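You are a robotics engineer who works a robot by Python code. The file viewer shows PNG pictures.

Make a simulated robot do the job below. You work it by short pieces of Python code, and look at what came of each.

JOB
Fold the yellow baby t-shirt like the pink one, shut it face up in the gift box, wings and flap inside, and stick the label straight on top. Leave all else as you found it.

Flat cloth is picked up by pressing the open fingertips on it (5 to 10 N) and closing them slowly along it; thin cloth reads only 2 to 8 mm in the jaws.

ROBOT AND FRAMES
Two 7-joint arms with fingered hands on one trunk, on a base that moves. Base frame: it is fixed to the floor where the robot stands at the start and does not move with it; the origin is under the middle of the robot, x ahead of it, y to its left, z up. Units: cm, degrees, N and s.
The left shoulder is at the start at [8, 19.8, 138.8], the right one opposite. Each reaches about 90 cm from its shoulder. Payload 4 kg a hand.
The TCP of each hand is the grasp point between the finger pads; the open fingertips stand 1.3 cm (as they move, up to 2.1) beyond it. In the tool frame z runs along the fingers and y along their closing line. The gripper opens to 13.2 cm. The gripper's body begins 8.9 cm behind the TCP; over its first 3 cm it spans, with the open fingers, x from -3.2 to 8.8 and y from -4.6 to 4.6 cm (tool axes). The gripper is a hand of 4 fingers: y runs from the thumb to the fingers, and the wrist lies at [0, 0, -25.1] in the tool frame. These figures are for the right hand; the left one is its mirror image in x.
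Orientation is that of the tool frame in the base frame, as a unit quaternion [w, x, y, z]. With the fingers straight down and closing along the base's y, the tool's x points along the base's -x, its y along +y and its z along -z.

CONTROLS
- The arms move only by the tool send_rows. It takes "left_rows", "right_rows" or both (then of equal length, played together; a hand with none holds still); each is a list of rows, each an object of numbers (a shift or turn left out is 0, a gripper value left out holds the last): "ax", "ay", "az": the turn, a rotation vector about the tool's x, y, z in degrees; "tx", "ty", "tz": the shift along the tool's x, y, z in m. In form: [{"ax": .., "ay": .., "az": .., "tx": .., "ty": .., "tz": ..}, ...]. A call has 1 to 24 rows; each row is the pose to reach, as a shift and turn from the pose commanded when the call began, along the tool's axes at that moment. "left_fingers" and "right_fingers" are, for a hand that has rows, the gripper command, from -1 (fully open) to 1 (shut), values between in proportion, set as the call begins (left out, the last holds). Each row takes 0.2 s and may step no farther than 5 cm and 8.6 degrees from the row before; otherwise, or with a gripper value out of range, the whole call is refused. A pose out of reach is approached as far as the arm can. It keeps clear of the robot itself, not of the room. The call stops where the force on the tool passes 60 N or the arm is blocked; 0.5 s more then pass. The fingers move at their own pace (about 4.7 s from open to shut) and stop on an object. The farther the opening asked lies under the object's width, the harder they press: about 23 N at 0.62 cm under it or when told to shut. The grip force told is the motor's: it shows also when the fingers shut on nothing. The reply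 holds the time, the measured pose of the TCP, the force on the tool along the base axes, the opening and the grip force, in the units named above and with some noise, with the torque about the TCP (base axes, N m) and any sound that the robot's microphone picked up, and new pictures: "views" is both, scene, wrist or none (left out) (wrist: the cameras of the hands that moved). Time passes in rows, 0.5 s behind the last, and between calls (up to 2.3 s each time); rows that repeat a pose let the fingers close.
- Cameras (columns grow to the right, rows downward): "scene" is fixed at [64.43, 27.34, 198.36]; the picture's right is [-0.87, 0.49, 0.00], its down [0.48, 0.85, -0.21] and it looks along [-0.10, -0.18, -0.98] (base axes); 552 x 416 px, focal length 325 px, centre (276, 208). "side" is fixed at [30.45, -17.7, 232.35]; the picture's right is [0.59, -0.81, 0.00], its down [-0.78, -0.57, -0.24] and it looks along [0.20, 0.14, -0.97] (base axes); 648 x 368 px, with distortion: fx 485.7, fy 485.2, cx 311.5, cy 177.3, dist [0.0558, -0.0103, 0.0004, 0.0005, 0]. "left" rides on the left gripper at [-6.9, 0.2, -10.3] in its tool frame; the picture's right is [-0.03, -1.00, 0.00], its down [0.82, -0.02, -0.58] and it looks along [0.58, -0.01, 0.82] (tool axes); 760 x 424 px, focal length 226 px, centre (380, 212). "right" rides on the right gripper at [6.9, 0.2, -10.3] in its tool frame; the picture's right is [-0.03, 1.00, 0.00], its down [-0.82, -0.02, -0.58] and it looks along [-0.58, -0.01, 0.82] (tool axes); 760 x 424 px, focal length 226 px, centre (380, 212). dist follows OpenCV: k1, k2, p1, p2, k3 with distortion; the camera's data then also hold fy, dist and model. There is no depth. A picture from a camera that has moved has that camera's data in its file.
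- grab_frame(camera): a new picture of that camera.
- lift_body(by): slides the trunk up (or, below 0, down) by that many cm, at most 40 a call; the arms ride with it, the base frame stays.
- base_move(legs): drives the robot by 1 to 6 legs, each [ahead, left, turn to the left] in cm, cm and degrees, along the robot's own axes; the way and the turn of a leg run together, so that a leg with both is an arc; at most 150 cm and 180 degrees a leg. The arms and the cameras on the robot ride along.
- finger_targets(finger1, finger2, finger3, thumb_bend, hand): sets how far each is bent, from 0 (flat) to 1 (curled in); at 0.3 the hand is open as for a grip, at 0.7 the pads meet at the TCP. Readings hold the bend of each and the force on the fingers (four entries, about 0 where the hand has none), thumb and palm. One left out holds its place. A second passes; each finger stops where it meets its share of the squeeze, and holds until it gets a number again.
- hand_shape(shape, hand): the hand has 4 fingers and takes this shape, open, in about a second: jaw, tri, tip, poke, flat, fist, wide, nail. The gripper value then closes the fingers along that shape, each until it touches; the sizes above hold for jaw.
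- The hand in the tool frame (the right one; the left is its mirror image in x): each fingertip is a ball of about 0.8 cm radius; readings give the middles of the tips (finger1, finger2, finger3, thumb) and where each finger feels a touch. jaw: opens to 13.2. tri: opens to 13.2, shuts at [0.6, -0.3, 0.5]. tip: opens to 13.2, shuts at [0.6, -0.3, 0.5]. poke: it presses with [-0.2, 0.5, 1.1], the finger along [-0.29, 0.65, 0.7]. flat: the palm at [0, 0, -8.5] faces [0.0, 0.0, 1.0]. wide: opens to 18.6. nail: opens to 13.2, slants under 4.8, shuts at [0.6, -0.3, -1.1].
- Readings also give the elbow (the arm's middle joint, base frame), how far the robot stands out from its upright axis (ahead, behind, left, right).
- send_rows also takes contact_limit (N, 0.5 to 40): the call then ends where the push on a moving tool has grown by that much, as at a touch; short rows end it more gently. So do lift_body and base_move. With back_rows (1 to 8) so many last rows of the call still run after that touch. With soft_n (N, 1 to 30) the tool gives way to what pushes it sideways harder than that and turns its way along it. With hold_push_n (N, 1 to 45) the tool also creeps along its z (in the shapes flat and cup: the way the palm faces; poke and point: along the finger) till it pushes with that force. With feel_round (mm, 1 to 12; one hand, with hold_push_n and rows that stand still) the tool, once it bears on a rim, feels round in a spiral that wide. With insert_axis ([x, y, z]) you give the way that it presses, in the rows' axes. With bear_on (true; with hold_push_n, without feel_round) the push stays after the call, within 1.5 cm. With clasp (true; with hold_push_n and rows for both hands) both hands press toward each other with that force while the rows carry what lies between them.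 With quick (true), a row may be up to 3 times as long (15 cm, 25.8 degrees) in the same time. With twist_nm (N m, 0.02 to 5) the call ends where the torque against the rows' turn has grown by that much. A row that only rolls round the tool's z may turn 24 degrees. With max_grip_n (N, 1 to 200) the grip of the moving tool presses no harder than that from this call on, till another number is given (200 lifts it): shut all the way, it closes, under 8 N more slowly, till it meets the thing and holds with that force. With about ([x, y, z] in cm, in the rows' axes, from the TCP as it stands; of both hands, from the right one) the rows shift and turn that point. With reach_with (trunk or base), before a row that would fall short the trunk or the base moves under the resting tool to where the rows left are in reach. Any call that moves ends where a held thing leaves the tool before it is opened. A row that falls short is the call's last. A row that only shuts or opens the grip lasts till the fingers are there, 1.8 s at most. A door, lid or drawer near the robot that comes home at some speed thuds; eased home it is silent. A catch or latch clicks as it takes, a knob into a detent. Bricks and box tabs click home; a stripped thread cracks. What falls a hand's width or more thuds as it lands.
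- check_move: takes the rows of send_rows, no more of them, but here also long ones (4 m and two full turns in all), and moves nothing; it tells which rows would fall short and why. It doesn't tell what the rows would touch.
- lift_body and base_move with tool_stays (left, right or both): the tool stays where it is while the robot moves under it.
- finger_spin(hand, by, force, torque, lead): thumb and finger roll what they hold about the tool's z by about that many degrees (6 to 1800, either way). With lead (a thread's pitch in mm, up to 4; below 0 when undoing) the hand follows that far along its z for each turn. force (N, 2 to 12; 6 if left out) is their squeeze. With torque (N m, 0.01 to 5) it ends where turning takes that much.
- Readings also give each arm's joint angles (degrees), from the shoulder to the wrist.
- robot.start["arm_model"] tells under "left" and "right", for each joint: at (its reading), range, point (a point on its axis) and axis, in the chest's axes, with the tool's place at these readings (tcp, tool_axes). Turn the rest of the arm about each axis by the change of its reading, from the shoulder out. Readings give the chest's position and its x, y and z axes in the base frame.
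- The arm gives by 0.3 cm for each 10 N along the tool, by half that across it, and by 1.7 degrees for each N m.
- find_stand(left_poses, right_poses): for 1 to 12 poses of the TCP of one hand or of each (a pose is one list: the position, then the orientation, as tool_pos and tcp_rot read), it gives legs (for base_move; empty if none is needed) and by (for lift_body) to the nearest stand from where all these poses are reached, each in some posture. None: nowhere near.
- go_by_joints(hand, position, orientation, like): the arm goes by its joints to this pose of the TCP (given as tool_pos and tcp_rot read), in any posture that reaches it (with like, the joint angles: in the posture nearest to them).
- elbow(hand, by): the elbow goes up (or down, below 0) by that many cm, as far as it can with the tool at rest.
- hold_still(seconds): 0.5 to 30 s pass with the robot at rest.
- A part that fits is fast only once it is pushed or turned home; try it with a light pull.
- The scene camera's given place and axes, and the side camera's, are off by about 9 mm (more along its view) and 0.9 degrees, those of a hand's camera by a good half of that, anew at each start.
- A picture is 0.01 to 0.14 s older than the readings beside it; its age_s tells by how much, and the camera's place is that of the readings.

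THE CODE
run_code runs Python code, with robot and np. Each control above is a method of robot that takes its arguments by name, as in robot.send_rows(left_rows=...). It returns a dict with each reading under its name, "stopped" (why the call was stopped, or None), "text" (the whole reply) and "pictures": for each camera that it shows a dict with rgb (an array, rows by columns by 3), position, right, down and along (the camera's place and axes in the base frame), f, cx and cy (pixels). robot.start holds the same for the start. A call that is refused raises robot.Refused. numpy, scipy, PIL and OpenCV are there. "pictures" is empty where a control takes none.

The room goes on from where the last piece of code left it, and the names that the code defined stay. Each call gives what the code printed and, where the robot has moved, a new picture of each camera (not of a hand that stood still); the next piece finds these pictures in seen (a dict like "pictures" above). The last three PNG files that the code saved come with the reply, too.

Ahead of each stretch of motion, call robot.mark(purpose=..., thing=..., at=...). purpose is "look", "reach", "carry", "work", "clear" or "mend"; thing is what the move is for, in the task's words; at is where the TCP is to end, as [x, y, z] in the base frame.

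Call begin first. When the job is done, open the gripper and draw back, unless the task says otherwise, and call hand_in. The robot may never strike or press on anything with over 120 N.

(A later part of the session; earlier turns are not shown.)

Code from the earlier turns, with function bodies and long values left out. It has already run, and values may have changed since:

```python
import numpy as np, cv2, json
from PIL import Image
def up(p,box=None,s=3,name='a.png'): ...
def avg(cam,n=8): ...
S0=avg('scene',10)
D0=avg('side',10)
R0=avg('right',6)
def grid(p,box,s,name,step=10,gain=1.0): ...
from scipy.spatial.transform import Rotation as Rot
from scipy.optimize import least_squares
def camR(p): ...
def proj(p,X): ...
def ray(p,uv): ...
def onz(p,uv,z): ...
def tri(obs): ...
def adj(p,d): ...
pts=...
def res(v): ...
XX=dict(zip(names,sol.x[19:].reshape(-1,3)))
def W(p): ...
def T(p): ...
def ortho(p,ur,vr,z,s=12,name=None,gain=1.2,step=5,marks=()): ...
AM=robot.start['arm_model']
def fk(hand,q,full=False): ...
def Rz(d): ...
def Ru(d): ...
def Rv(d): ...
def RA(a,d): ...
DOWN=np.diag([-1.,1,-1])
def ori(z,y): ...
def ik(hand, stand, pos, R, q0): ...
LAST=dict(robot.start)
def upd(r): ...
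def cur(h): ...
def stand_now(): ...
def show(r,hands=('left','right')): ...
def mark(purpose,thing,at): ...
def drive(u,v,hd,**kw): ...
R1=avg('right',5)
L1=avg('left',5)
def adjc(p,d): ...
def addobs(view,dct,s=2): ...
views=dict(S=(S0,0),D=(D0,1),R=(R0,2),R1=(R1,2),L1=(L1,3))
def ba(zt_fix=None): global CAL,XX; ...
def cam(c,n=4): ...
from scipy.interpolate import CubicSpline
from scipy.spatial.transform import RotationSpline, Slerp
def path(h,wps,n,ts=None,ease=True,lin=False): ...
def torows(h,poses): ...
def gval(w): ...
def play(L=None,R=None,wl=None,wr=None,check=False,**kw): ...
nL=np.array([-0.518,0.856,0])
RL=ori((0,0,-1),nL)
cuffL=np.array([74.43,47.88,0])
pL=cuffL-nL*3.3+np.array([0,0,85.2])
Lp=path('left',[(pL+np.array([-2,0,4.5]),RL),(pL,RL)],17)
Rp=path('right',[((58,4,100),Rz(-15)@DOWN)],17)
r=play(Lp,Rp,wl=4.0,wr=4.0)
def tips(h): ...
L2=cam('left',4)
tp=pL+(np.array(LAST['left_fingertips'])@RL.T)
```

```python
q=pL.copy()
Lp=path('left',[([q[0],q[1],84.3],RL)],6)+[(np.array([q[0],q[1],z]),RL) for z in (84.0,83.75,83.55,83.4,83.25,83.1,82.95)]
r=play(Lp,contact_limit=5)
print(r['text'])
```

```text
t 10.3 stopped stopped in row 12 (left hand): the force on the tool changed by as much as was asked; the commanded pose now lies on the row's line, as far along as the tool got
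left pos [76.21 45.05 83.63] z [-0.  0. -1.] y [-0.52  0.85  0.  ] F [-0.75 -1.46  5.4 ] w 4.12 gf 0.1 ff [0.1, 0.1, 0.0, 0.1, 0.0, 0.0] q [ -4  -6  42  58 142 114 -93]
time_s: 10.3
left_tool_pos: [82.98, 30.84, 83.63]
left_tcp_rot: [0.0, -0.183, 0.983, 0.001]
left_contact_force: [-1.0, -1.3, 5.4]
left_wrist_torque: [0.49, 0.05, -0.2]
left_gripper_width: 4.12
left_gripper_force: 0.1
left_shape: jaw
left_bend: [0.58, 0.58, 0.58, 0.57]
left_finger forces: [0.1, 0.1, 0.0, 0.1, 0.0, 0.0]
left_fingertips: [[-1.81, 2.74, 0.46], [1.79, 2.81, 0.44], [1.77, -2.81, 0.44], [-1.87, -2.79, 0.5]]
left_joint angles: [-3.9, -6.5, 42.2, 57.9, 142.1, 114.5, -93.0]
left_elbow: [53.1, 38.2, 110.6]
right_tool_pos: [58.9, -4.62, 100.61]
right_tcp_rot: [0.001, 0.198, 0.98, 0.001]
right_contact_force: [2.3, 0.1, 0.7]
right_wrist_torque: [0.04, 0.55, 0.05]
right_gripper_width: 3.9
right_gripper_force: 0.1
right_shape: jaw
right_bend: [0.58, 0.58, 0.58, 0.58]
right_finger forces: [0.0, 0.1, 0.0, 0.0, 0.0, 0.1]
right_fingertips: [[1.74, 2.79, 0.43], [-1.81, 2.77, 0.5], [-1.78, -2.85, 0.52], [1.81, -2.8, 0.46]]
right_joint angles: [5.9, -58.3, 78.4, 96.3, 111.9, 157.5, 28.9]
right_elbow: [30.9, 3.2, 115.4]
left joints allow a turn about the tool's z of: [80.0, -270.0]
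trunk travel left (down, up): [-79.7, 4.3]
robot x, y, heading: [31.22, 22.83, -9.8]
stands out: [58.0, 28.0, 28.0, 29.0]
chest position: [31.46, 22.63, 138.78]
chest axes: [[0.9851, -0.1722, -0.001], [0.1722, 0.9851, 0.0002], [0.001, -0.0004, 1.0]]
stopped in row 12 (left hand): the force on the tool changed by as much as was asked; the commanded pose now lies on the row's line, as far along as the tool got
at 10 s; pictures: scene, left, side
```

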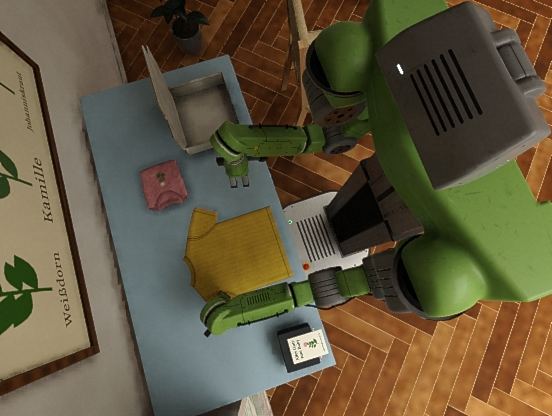

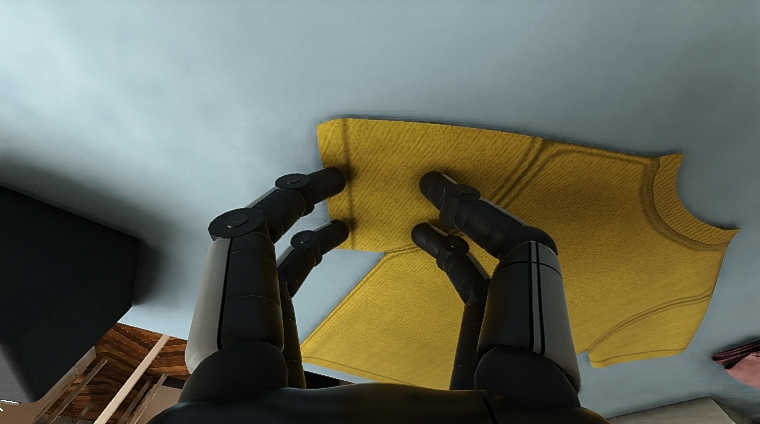

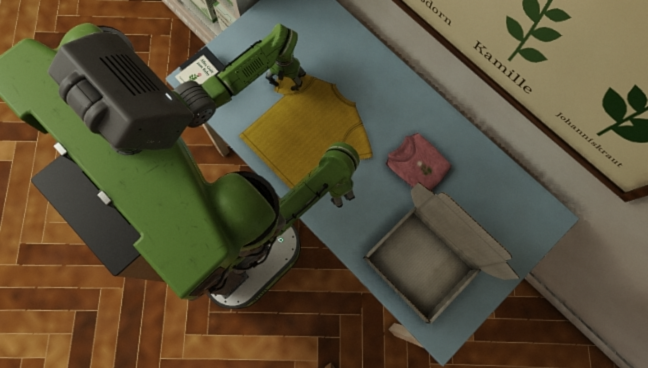

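```python
mark('work','yellow t-shirt, left sleeve',cur('left')[0]-nL*1.8)
p,R=cur('left')
r=play([(p,R)]*4,hold_push_n=9)
print(r['left_fingertips'],r['left_wrist_torque'])
p,R=cur('left')
Lp=[(p-nL*1.8*min(1,(i+1)/6.5),R) for i in range(11)]
r=play(Lp,wl=0,hold_push_n=9)
print(r['left_fingertips'],r['left_bend'])
L3=cam('left',3); up(L3,(230,80,580,330),4,'a.png')
```

```text
t 11.6 stopped None
left pos [76.22 45.03 83.6 ] z [ 0.  0. -1.] y [-0.52  0.85 -0.  ] F [-1.62 -1.71  9.  ] w 3.95 gf 0.1 ff [0.1, 0.0, 0.0, 0.0, 0.1, 0.0] q [ -4  -6  42  58 142 114 -93]
[[-1.81, 2.74, 0.46], [1.79, 2.81, 0.44], [1.77, -2.81, 0.44], [-1.87, -2.79, 0.5]] [0.53, -0.1, -0.17]
t 14.3 stopped None
left pos [77.24 43.55 83.63] z [-0.  0. -1.] y [-0.52  0.86  0.  ] F [ 0.37 -0.95  8.  ] w 0.0 gf 23.3 ff [0.0, 0.0, 0.0, 0.0, 0.1, 0.0] q [ -6  -4  41  56 142 114 -91]
[[-1.75, 1.19, 0.51], [1.82, 0.86, 0.66], [1.78, -0.65, 0.4], [-1.79, -0.35, 0.53]] [0.68, 0.69, 0.7, 0.7]
at 14 s; pictures: scene, left, side, a.png
```

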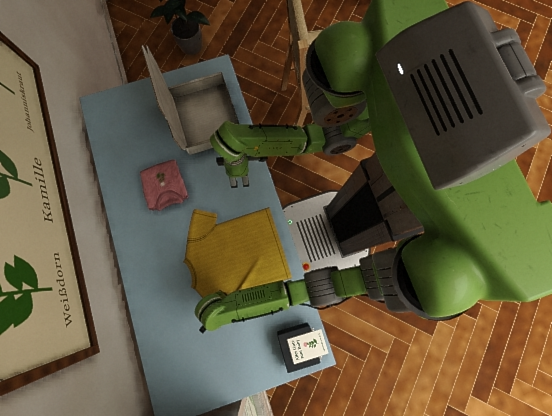

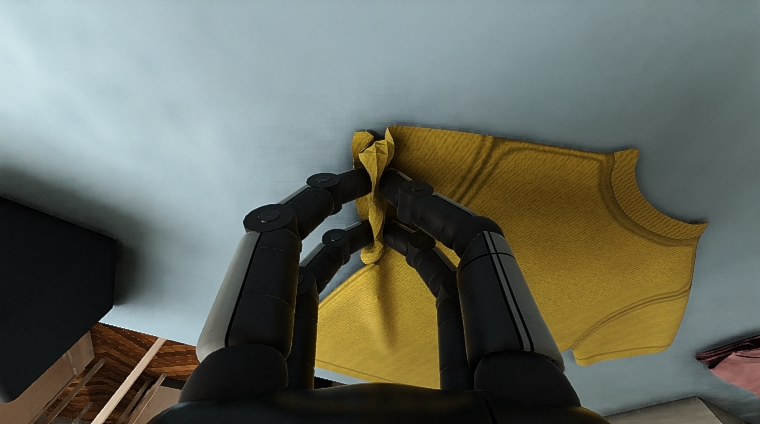

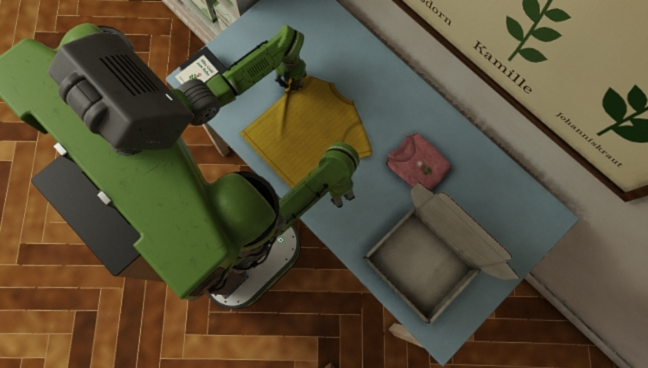

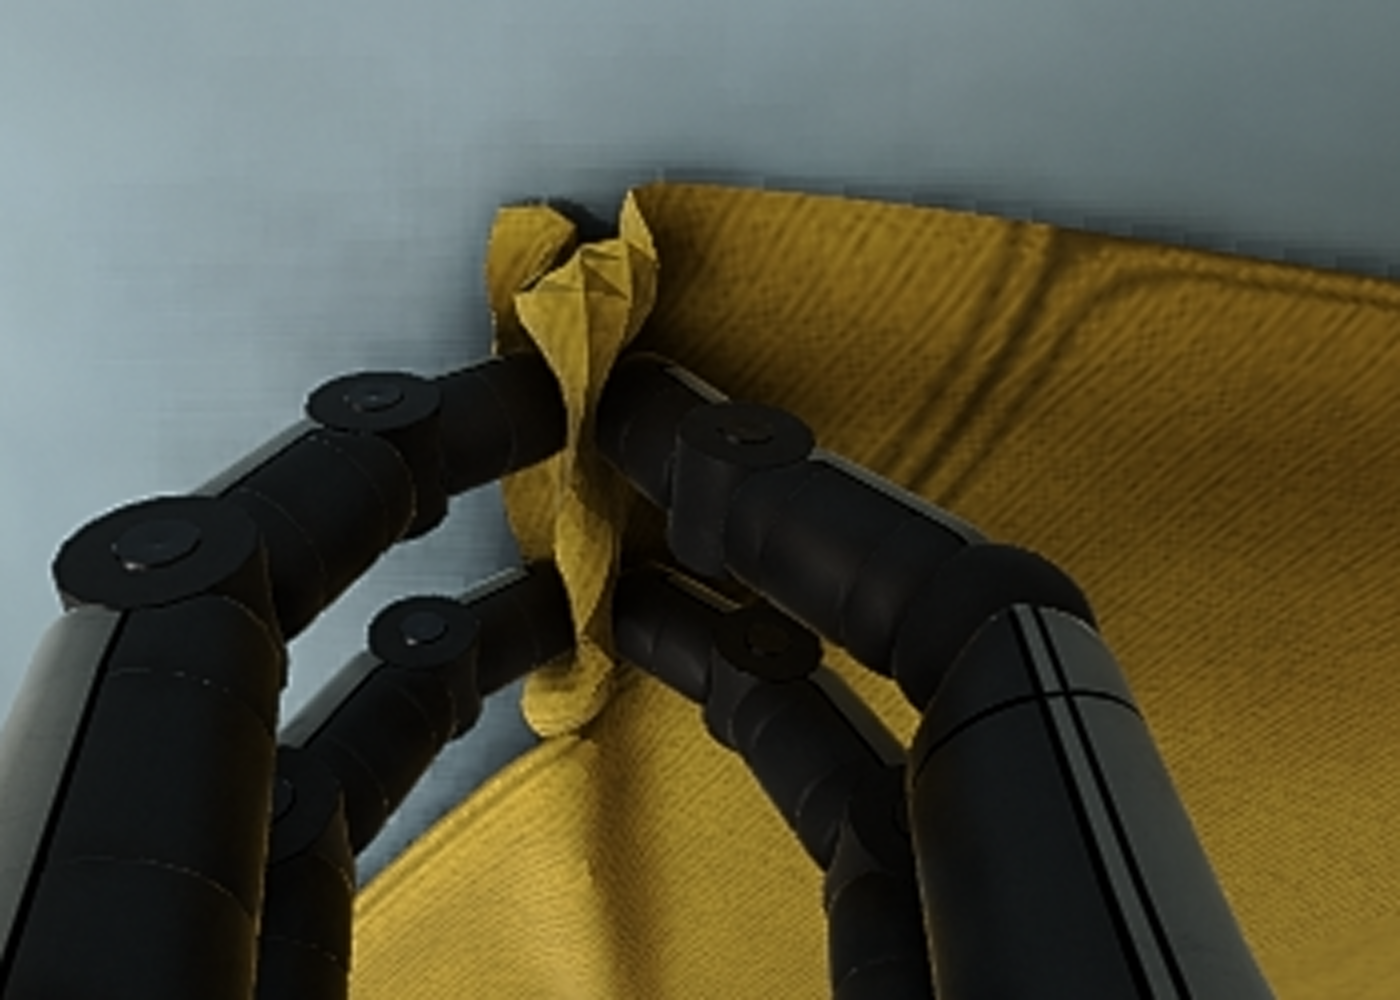

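```python
def top(name='a.png',ur=(44,92),vr=(2,56),z=82.2,s=14,cs=('scene','side'),n=4):
    o=[ortho(cam(c,n),ur,vr,z,s) for c in cs]; Image.fromarray(np.hstack(o)).save(name)
top('a.png'); top('b.png',cs=('left','right'))
```

```text
at 14 s; pictures: a.png, b.png
```

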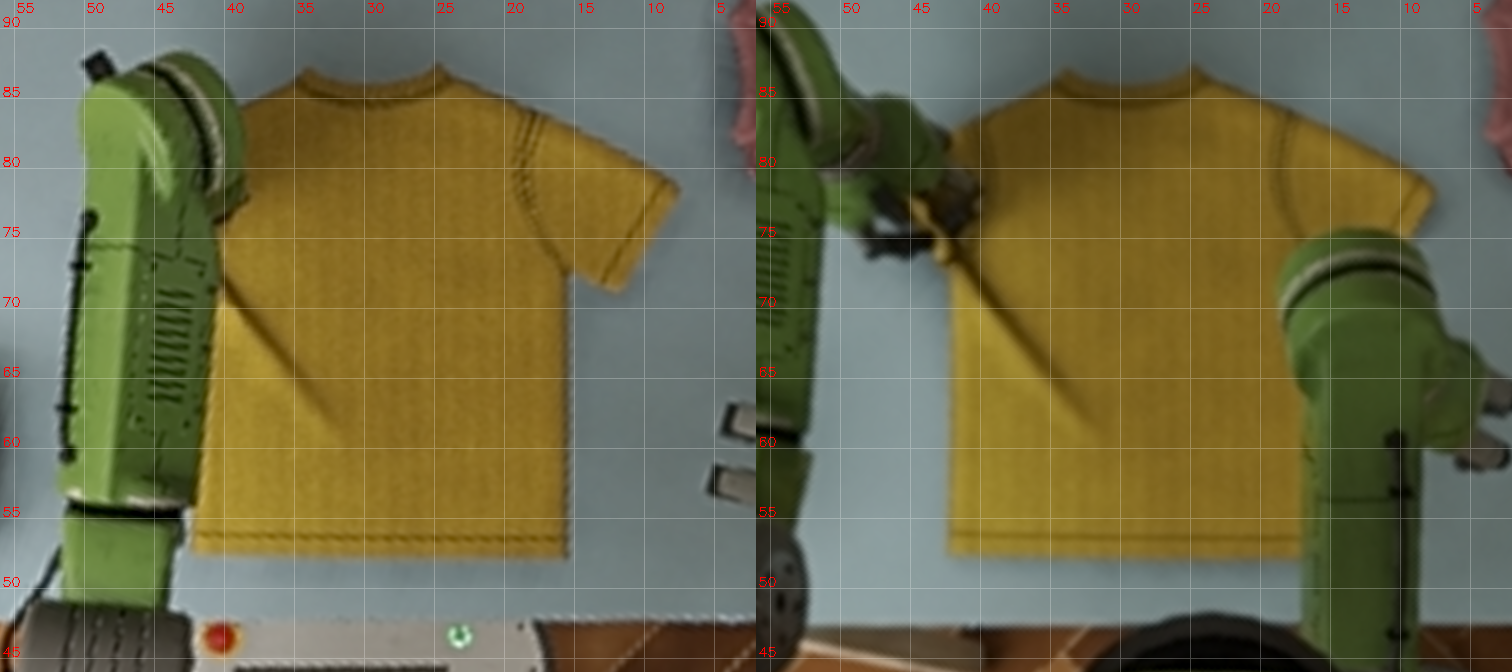

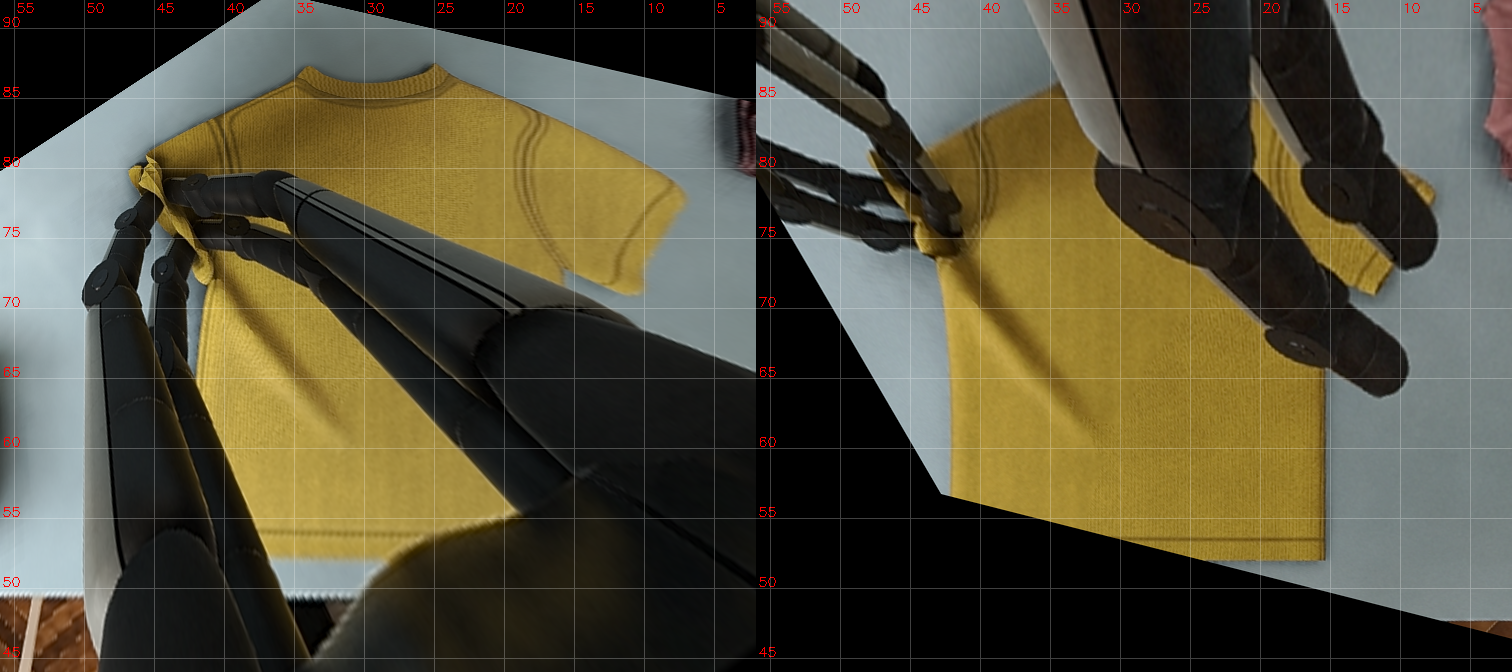

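```python
def foldR(H0,c,phi,psi,sg=1): return Ru(sg*phi)@RA(c,-sg*psi)@H0
cL=np.array([0.856,0.518,0]); H0=cur('left')[1]
vf=36.8
Rapex=ori((0.36,0,-0.93),(0,1,0))
Rend=ori((0,0,-1),(0.518,0.856,0)); Rend=RA((0.856,-0.518,0),20)@Rend
print(Rend)
mark('work','yellow t-shirt, left side fold',(77.2,30.0,84.3))
Lp=path('left',[((77.1,vf+3.9,87.0),ori((0.2,0,-1),(-0.3,0.95,0))),((77.1,vf,89.5),Rapex)],10)
c=play(Lp,check=True)
if 'short' not in c['text']:
    r=play(Lp)
    top('a.png'); L3=cam('left',3); up(L3,None,2,'b.png'); R3=cam('right',3); up(R3,(440,0,760,300),4,'c.png')
```

```text
[[-0.86  0.49  0.18]
 [ 0.52  0.8   0.29]
 [ 0.    0.34 -0.94]]
check: every row is in reach
left fingertips at the last pose, as now bent (base frame): [[84.3, 23.4, 89.4], [81.0, 23.7, 88.0], [80.7, 22.1, 88.1], [84.0, 21.8, 89.4]]
t 16.8 stopped None
left pos [76.94 36.72 89.3 ] z [ 0.36 -0.   -0.93] y [-0.  1. -0.] F [ 0.1 -1.1  1.3] w 0.0 gf 23.1 ff [0.0, 0.0, 0.1, 0.0, 0.1, 0.1] q [ -18  -22   47   77  143   99 -102]
at 17 s; pictures: scene, left, side, a.png, b.png, c.png
```

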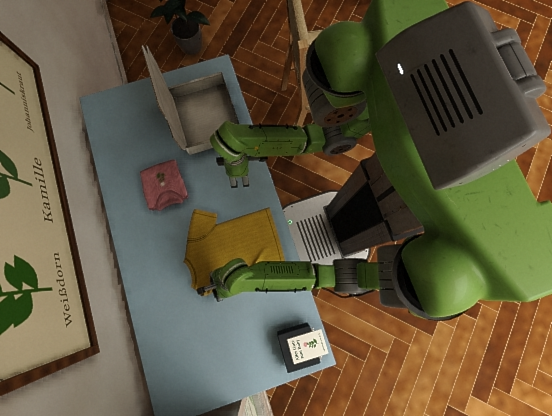

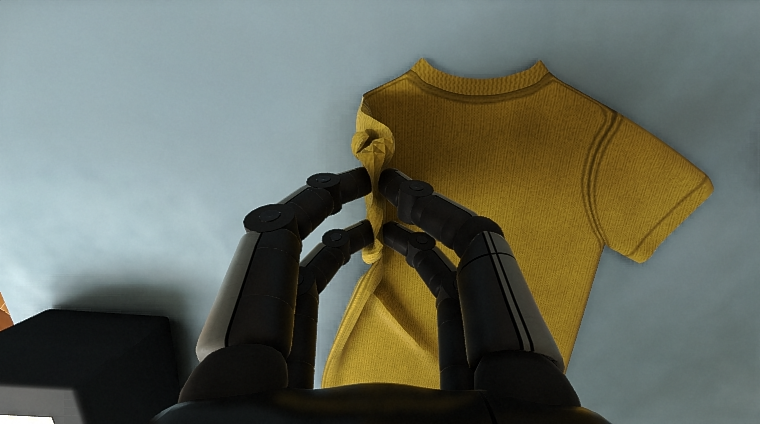

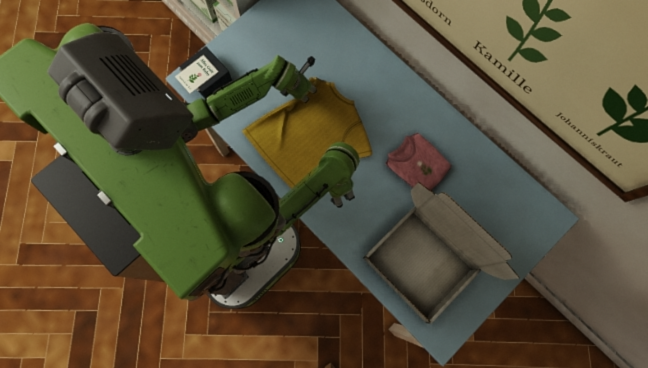

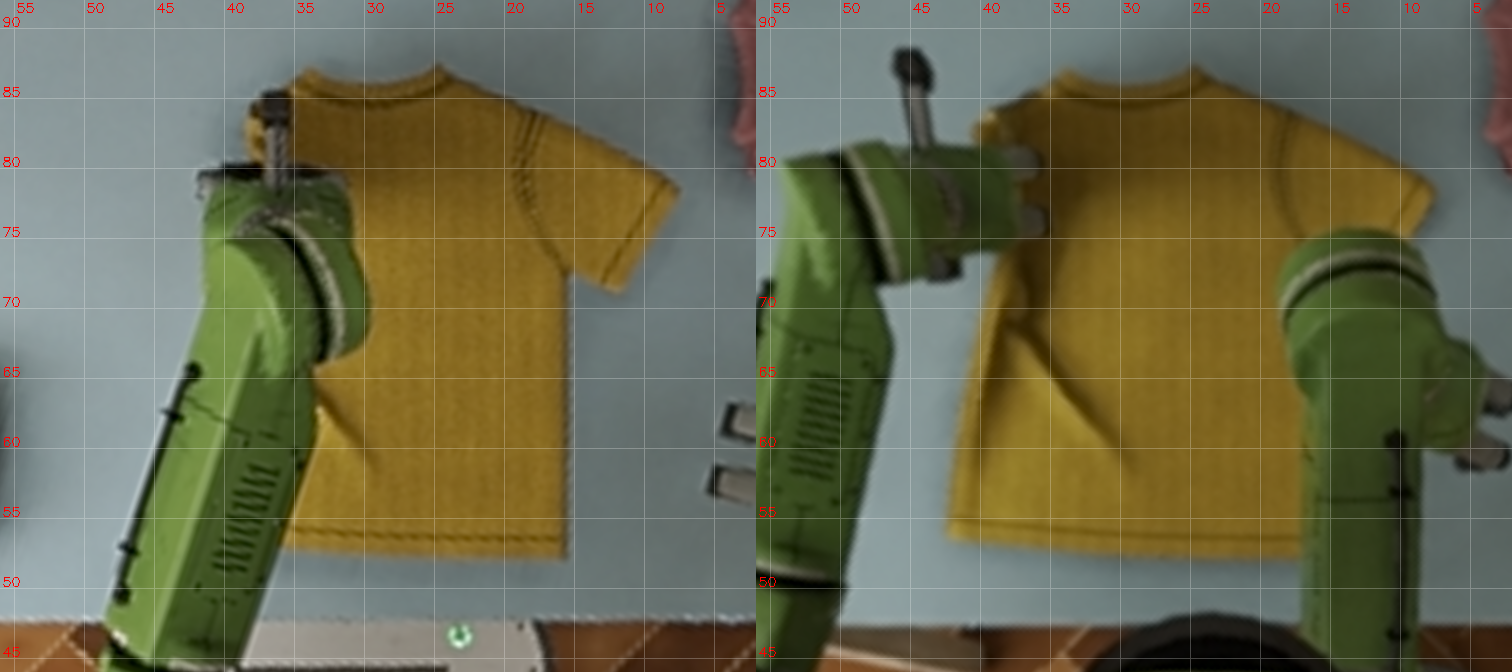

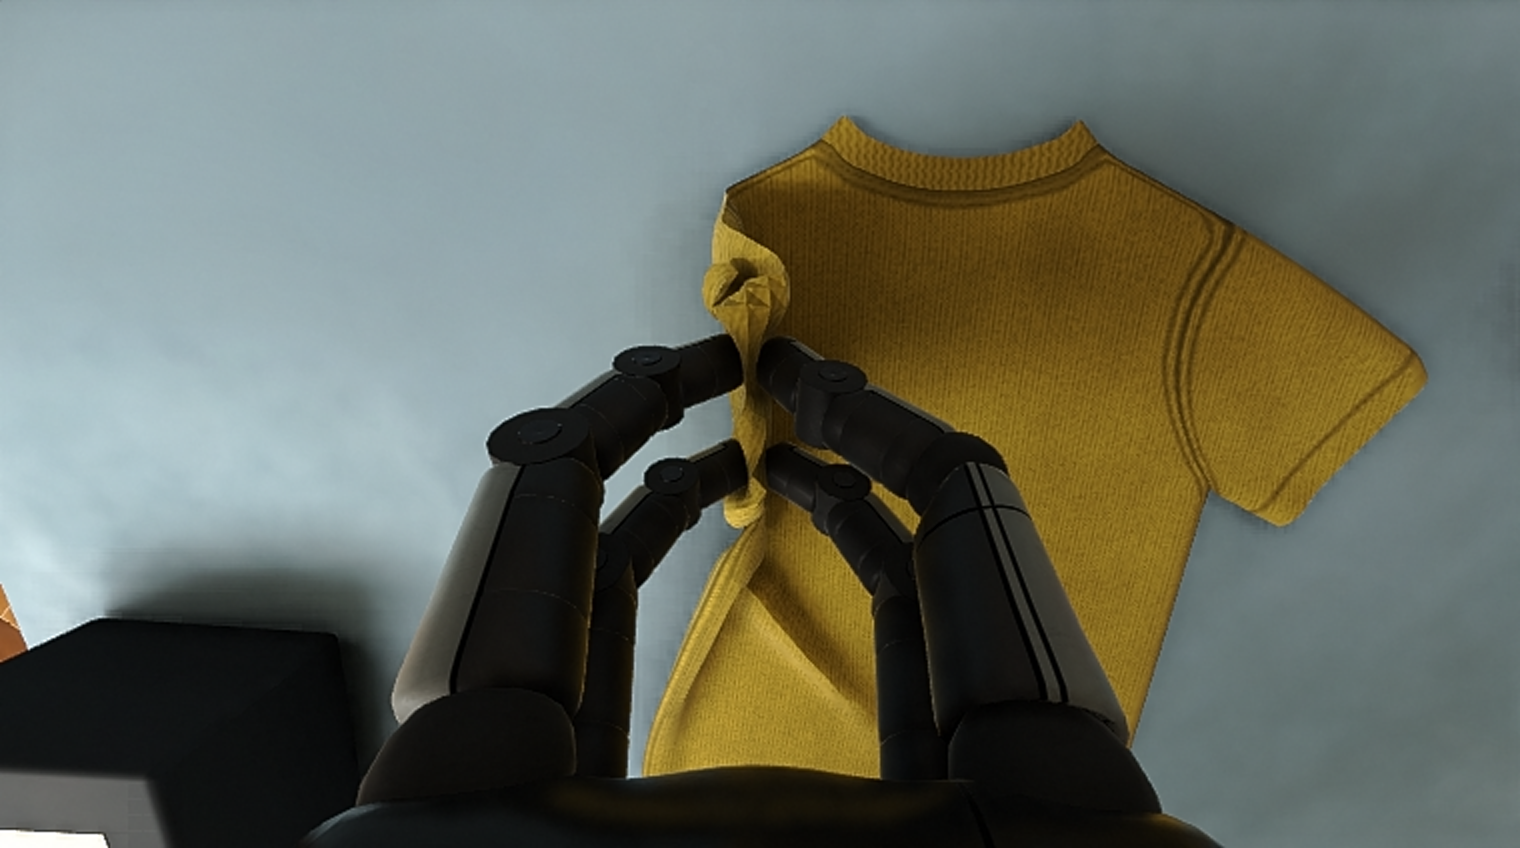

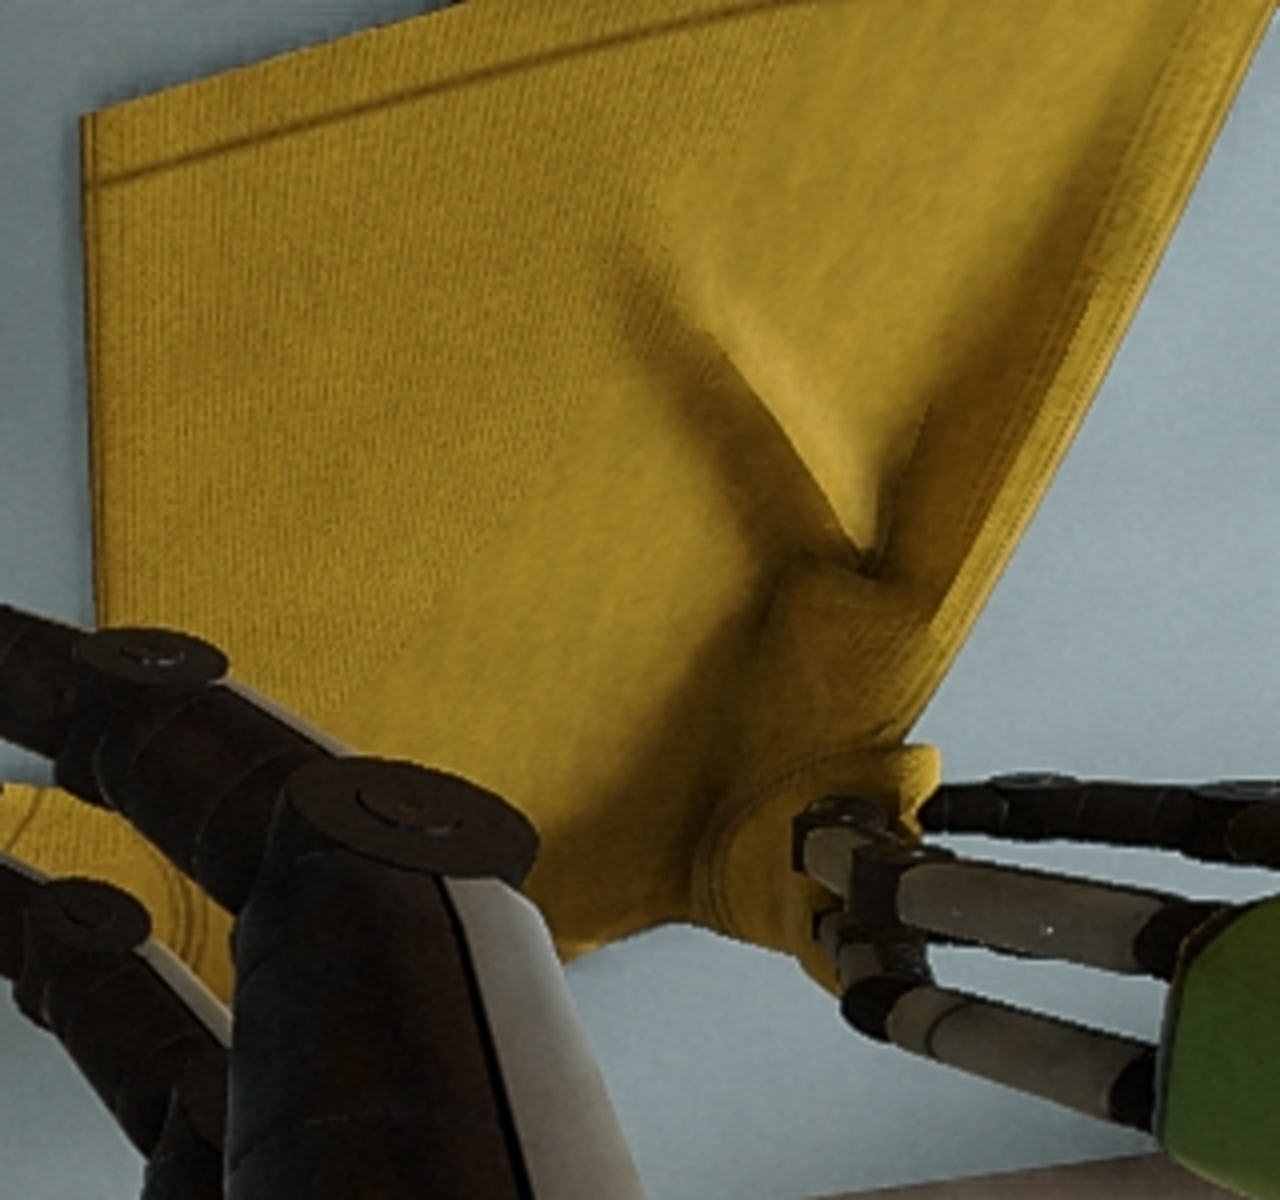

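```python
def lean(R,d,a):
    d=np.array([d[0],d[1],0.]); return RA(np.cross([0,0,1],d),a)@R
nC=np.array([-0.85,0.53,0]); nC/=np.linalg.norm(nC)
RC=lean(ori((0,0,-1),nC),(-0.53,-0.85),35); print(RC)
def tcp_for(Pp,R,x=1.8): return np.array(Pp,float)-R@np.array([x,0,0.5])
Pp=np.array([56.25,40.4,83.1])
pC=tcp_for(Pp,RC); print(pC)
Rp=path('right',[((56,24,93),lean(ori((0,0,-1),(-0.45,0.9,0)),(-0.53,-0.85),22)),(pC+np.array([-0.3,-1.5,2.6]),RC)],16)
c=play(None,Rp,check=True)
q=np.array(LAST['right_joint angles']); st=stand_now()
RCe=RC@Rz(110)
print(RCe)
for p,R in Rp[3::4]+[(pC,RC),(tcp_for((56,32.5,84),RCe),RCe)]:
    q,e,a,P=ik('right',st,p,R,q); print(p,q.round(0),round(e,2),round(a,1),'elbow',P[3].round(0),'wrist',P[5].round(0))
print(T(LAST['left_elbow']))
D2=cam('side',8); grid(D2,(230,70,330,170),10,'a.png')
```

```text
[[-0.43 -0.85  0.3 ]
 [-0.7   0.53  0.49]
 [-0.57 -0.   -0.82]]
[56.88 41.41 84.54]
check: every row is in reach
right fingertips at the last pose, as now bent (base frame): [[59.9, 30.3, 85.7], [61.9, 32.5, 87.8], [66.0, 28.7, 87.8], [64.1, 26.5, 85.7]]
[[-0.65  0.7   0.3 ]
 [ 0.73  0.47  0.49]
 [ 0.2   0.54 -0.82]]
[57.47 12.12 97.9 ] [ -3. -55.  60. 111. 131. 142.  39.] 0.0 0.0 elbow [ 26.   8. 113.] wrist [ 55.   9. 123.]
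[56.13 21.68 93.91] [-21. -52.  44. 117. 155. 113.  54.] 0.0 0.0 elbow [ 24.   4. 111.] wrist [ 52.  15. 118.]
[56.09 32.27 89.9 ] [-43. -43.  35. 110. 161.  87.  65.] 0.0 0.0 elbow [ 27.   1. 109.] wrist [ 49.  22. 112.]
[56.58 39.91 87.14] [-54. -32.  27. 102. 162.  73.  65.] 0.0 0.0 elbow [ 31.   3. 107.] wrist [ 49.  28. 108.]
[56.88 41.41 84.54] [-56. -22.  13. 104. 162.  71.  68.] 0.0 0.0 elbow [ 32.   4. 106.] wrist [ 49.  29. 105.]
[57.02 30.93 84.06] [-46. -21. -12. 127. 162.  72. 169.] 1.25 5.1 elbow [ 26.  -1. 107.] wrist [ 48.  21. 106.]
[ 38.7   46.39 109.6 ]
at 17 s; pictures: scene, side, a.png
```

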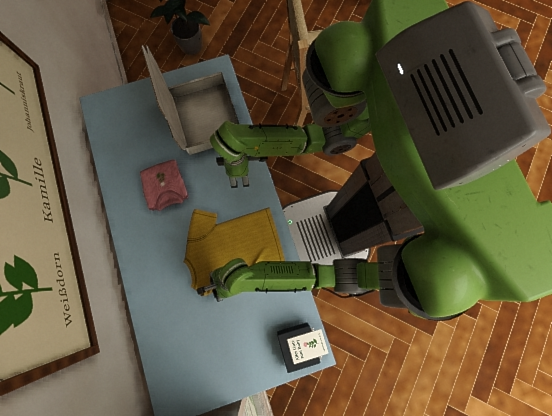

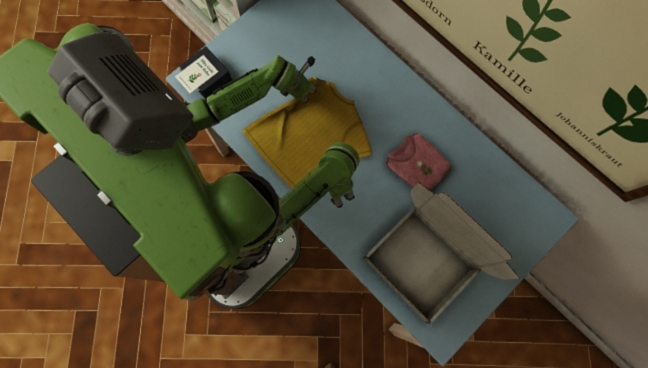

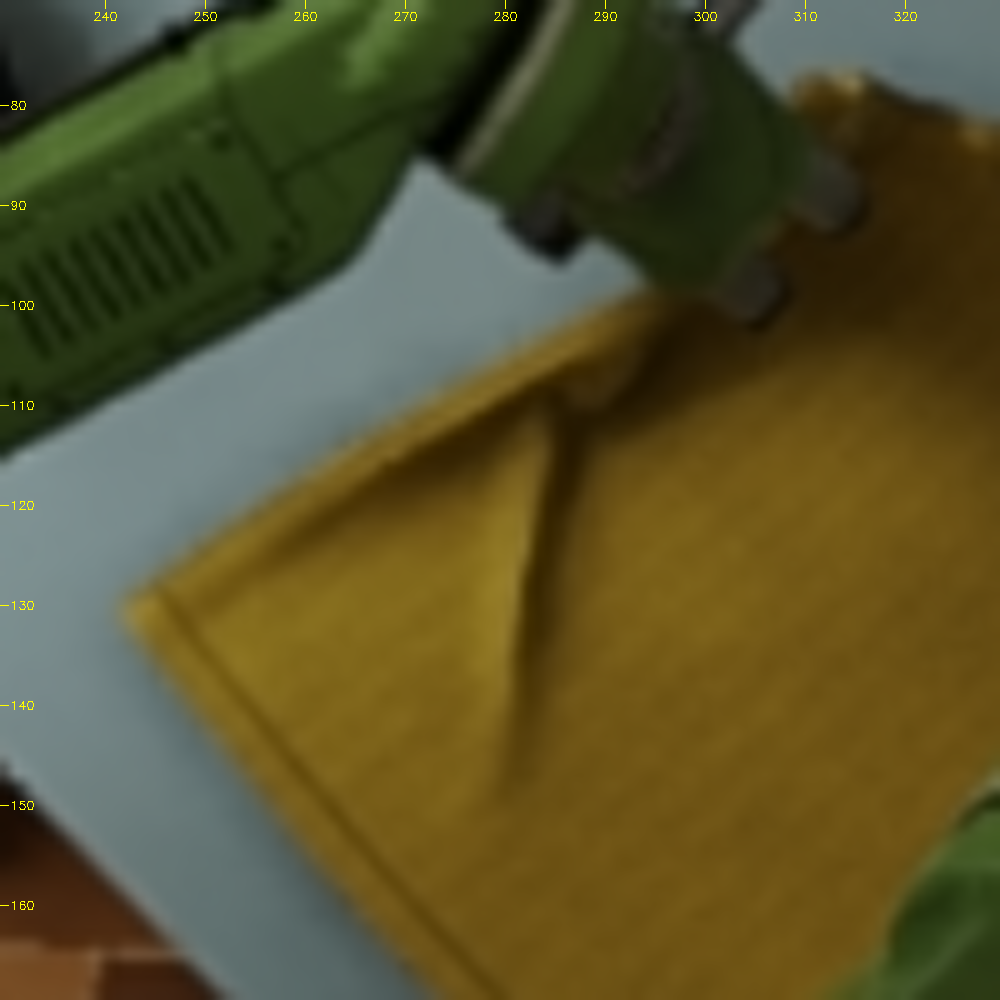

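```python
def ik_all(hand,stand,pos,R,n=30):
    m=AM[hand]; rg=np.array(m['range']); at=np.array(m['at']); A=np.array(m['axis']); A/=np.linalg.norm(A,axis=1)[:,None]; Pt=np.array(m['point'])
    Rc=Rz(stand[2]); c=np.array([stand[0],stand[1],stand[3]])
    p=Rc.T@(np.array(pos,float)-c); Rr=Rc.T@R; Rt0=np.array(m['tool_axes']).T
    w0=Pt[5]; w=p+Rr@(Rt0.T@(w0-np.array(m['tcp'])))
    S=Pt[1]; e0=w0-S; e0[2]=0; e0/=np.linalg.norm(e0)
    def pl(x): d=x-S; return np.array([d@e0,d[2]])
    a,b,cc=pl(Pt[2]),pl(Pt[3]),pl(w0)
    l1,l2,l3=np.linalg.norm(a),np.linalg.norm(b-a),np.linalg.norm(cc-b)
    ang=lambda v:np.arctan2(v[1],v[0]); t1,t2,t3=ang(a),ang(b-a),ang(cc-b)
    wrap=lambda x:(x+180)%360-180
    sols=[]
    d=w-S
    for flip in(1,-1):
        az=np.degrees(np.arctan2(flip*d[1],flip*d[0])-np.arctan2(e0[1],e0[0])); q1=at[0]+wrap(az)*np.sign(A[0][2])
        if not rg[0,0]<=q1<=rg[0,1]: continue
        tg=np.array([flip*np.hypot(d[0],d[1]),d[2]])
        for q3 in np.linspace(rg[2,0],rg[2,1],n):
            r12=l1*np.array([np.cos(t1),np.sin(t1)])+l2*np.array([np.cos(t2+np.radians(q3-at[2])),np.sin(t2+np.radians(q3-at[2]))])
            L=np.linalg.norm(r12); D=np.linalg.norm(tg); cs=(D*D-L*L-l3*l3)/(2*L*l3)
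            if abs(cs)>1: continue
            for sg in(1,-1):
                g=sg*np.arccos(cs); be=ang(tg)-np.arctan2(l3*np.sin(g),L+l3*np.cos(g))
                d2=np.degrees(be-ang(r12)); q2=at[1]+wrap(d2); q4=at[3]+wrap(np.degrees(be+g-t3)-d2-(q3-at[2]))
                if not(rg[1,0]<=q2<=rg[1,1] and rg[3,0]<=q4<=rg[3,1]): continue
                R4=RA(A[0],q1-at[0])@RA(A[1],q2+q3+q4-at[1:4].sum())
                M=R4.T@Rr@Rt0.T; z7=M@A[6]
                k=A[4]@A[5]; al=((z7@A[4])-k*(A[6]@A[5]))/(1-k*k); bt=((A[6]@A[5])-k*(z7@A[4]))/(1-k*k)
                cr=np.cross(A[4],A[5]); g2=(1-al*al-bt*bt-2*al*bt*k)/(cr@cr)
                if g2<0: continue
                def a_(ax,x,y):
                    x=x-ax*(x@ax); y=y-ax*(y@ax); return np.degrees(np.arctan2(ax@np.cross(x,y),x@y))
                for s2 in(1,-1):
                    z=al*A[4]+bt*A[5]+s2*np.sqrt(g2)*cr
                    d6=a_(A[5],A[6],z); d5=a_(A[4],z,z7); M7=(RA(A[4],d5)@RA(A[5],d6)).T@M
                    x=np.cross(A[6],[1,0,0]); d7=a_(A[6],x,M7@x)
                    q=np.array([q1,q2,q3,q4,wrap(at[4]+d5),wrap(at[5]+d6),wrap(at[6]+d7)])
                    mg=np.minimum(q-rg[:,0],rg[:,1]-q).min()
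                    sols.append((mg,q))
    return sols
def best(hand,stand,pos,R,branch=1,n=30):
    s=[x for x in ik_all(hand,stand,pos,R,n) if branch==0 or np.sign(x[1][5])==branch]
    if not s: return None
    mg,q=max(s,key=lambda x:x[0]); P=fk(hand,q,True)[2]@Rz(stand[2]).T+np.array([stand[0],stand[1],stand[3]])
    return round(mg),q.round(0).astype(int),P[3].round(0),P[5].round(0)
for cz in(138.8,130,124):
  st=(27,27.9,0.3,cz); print(cz,best('right',st,pC,RC))
  for ln,roll in((35,110),(35,90),(25,100),(20,100)):
    Re=lean(ori((0,0,-1),nC),(-0.53,-0.85),ln)@Rz(roll)
    print('  ',ln,roll,best('right',st,tcp_for((56,32.5,84),Re),Re))
  print('  L',best('left',st,(77.2,30,84.3),Rend))
```

```text
138.8 (3, array([-55,  -8, -13, 118, 161,  72,  67]), array([ 32.,   4., 105.]), array([ 49.,  29., 105.]))
   35 110 (-11, array([-36, -21, -13, 127, 175,  70, 155]), array([ 25.,   1., 107.]), array([ 49.,  19., 105.]))
   35 90 (-10, array([-36, -21, -13, 127, 174,  71, 135]), array([ 25.,   1., 107.]), array([ 50.,  19., 105.]))
   25 100 (2, array([-40, -15, -13, 127, 162,  89, 145]), array([ 28.,   2., 106.]), array([ 52.,  22., 107.]))
   20 100 (8, array([-41, -11, -13, 126, 156,  99, 143]), array([ 30.,   4., 106.]), array([ 53.,  24., 108.]))
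  L (42, array([ -34,   11,   20,   63,  122,  115, -127]), array([ 47.,  40., 110.]), array([ 73.,  23., 108.]))
130 (11, array([-55,  -6, -13, 133, 153,  94,  60]), array([33.,  5., 96.]), array([ 49.,  29., 105.]))
   35 110 (-2, array([-36, -20, -13, 142, 166,  91, 152]), array([25.,  1., 98.]), array([ 49.,  19., 105.]))
   35 90 (-1, array([-36, -19, -13, 142, 165,  92, 132]), array([26.,  1., 98.]), array([ 50.,  19., 105.]))
   25 100 (13, array([-40, -20,   3, 133, 151, 112, 137]), array([29.,  3., 97.]), array([ 52.,  22., 107.]))
   20 100 (20, array([-41, -21,  12, 127, 144, 121, 134]), array([31.,  5., 97.]), array([ 53.,  24., 108.]))
  L (37, array([ -34,   -3,   57,   45,  116,  124, -135]), array([ 47.,  40., 106.]), array([ 73.,  23., 108.]))
124 (18, array([-55, -15,  12, 128, 146, 109,  53]), array([34.,  7., 91.]), array([ 49.,  29., 105.]))
   35 110 (5, array([-36, -28,   7, 141, 159, 106, 148]), array([27.,  2., 92.]), array([ 49.,  19., 105.]))
   35 90 (6, array([-36, -26,   7, 141, 158, 108, 127]), array([27.,  3., 92.]), array([ 50.,  19., 105.]))
   25 100 (20, array([-40, -30,  28, 127, 143, 126, 131]), array([31.,  5., 93.]), array([ 52.,  22., 107.]))
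   20 100 (27, array([-41, -31,  37, 120, 136, 135, 126]), array([33.,  6., 93.]), array([ 53.,  24., 108.]))
  L (27, array([ -34,   -4,   66,   45,  108,  136, -145]), array([ 48.,  39., 102.]), array([ 73.,  23., 108.]))
at 17 s; pictures: none, as the robot has not moved
```

```python
mark('reach','yellow t-shirt, left hem corner',pC)
r=upd(robot.lift_body(by=-7,tool_stays='left')); show(r); print(stand_now())
Rp=path('right',[((56,24,91),lean(ori((0,0,-1),(-0.45,0.9,0)),(-0.53,-0.85),22)),(pC+np.array([-0.3,-1.2,2.6]),RC)],15)
c=play(None,Rp,check=True)
if 'short' not in c['text']:
    r=play(None,Rp,wr=3.0)
    R3=cam('right',3); up(R3,None,2,'b.png')
    tp=pC+(np.array(LAST['right_fingertips'])@RC.T); print(tp)
    Image.fromarray(np.hstack([ortho(c_,(46,70),(26,50),82.3,30,marks=tp[[0,3]]) for c_ in (R3,cam('side'))])).save('a.png')
```

```text
t 18.8 stopped None
left pos [77.01 36.8  89.32] z [ 0.36 -0.   -0.93] y [-0.  1. -0.] F [ 0.35 -1.97  2.1 ] w 0.0 gf 23.1 ff [0.0, 0.0, 0.1, 0.1, 0.0, 0.0] q [ -18  -22   52   83  137  113 -110]
right pos [58.77  5.91 93.64] z [ 0.  0. -1.] y [0.22 0.98 0.  ] F [ 1.15 -0.2   1.7 ] w 3.9 gf 0.1 ff [0.1, 0.1, 0.1, 0.1, 0.0, 0.0] q [  6 -56  75  98 112 158  29]
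(np.float64(26.945524197200488), np.float64(27.841661691394837), np.float64(0.2846184188671055), np.float64(132.48))
check: every row is in reach
right fingertips at the last pose, as now bent (base frame): [[59.9, 30.5, 85.7], [61.9, 32.7, 87.8], [66.1, 29.0, 87.8], [64.1, 26.8, 85.7]]
t 22.5 stopped None
right pos [56.55 40.22 87.18] z [ 0.31  0.49 -0.82] y [-0.85  0.53 -0.  ] F [ 1.06 -0.22 -0.8 ] w 2.98 gf 0.0 ff [0.0, 0.0, 0.1, 0.0, 0.0, 0.1] q [-55 -27  22 116 155  90  61]
[[54.31 41.63 83.16]
 [55.88 44.19 85.17]
 [59.71 41.61 85.14]
 [58.18 39.15 83.07]]
at 23 s; pictures: scene, right, side, b.png, a.png
```

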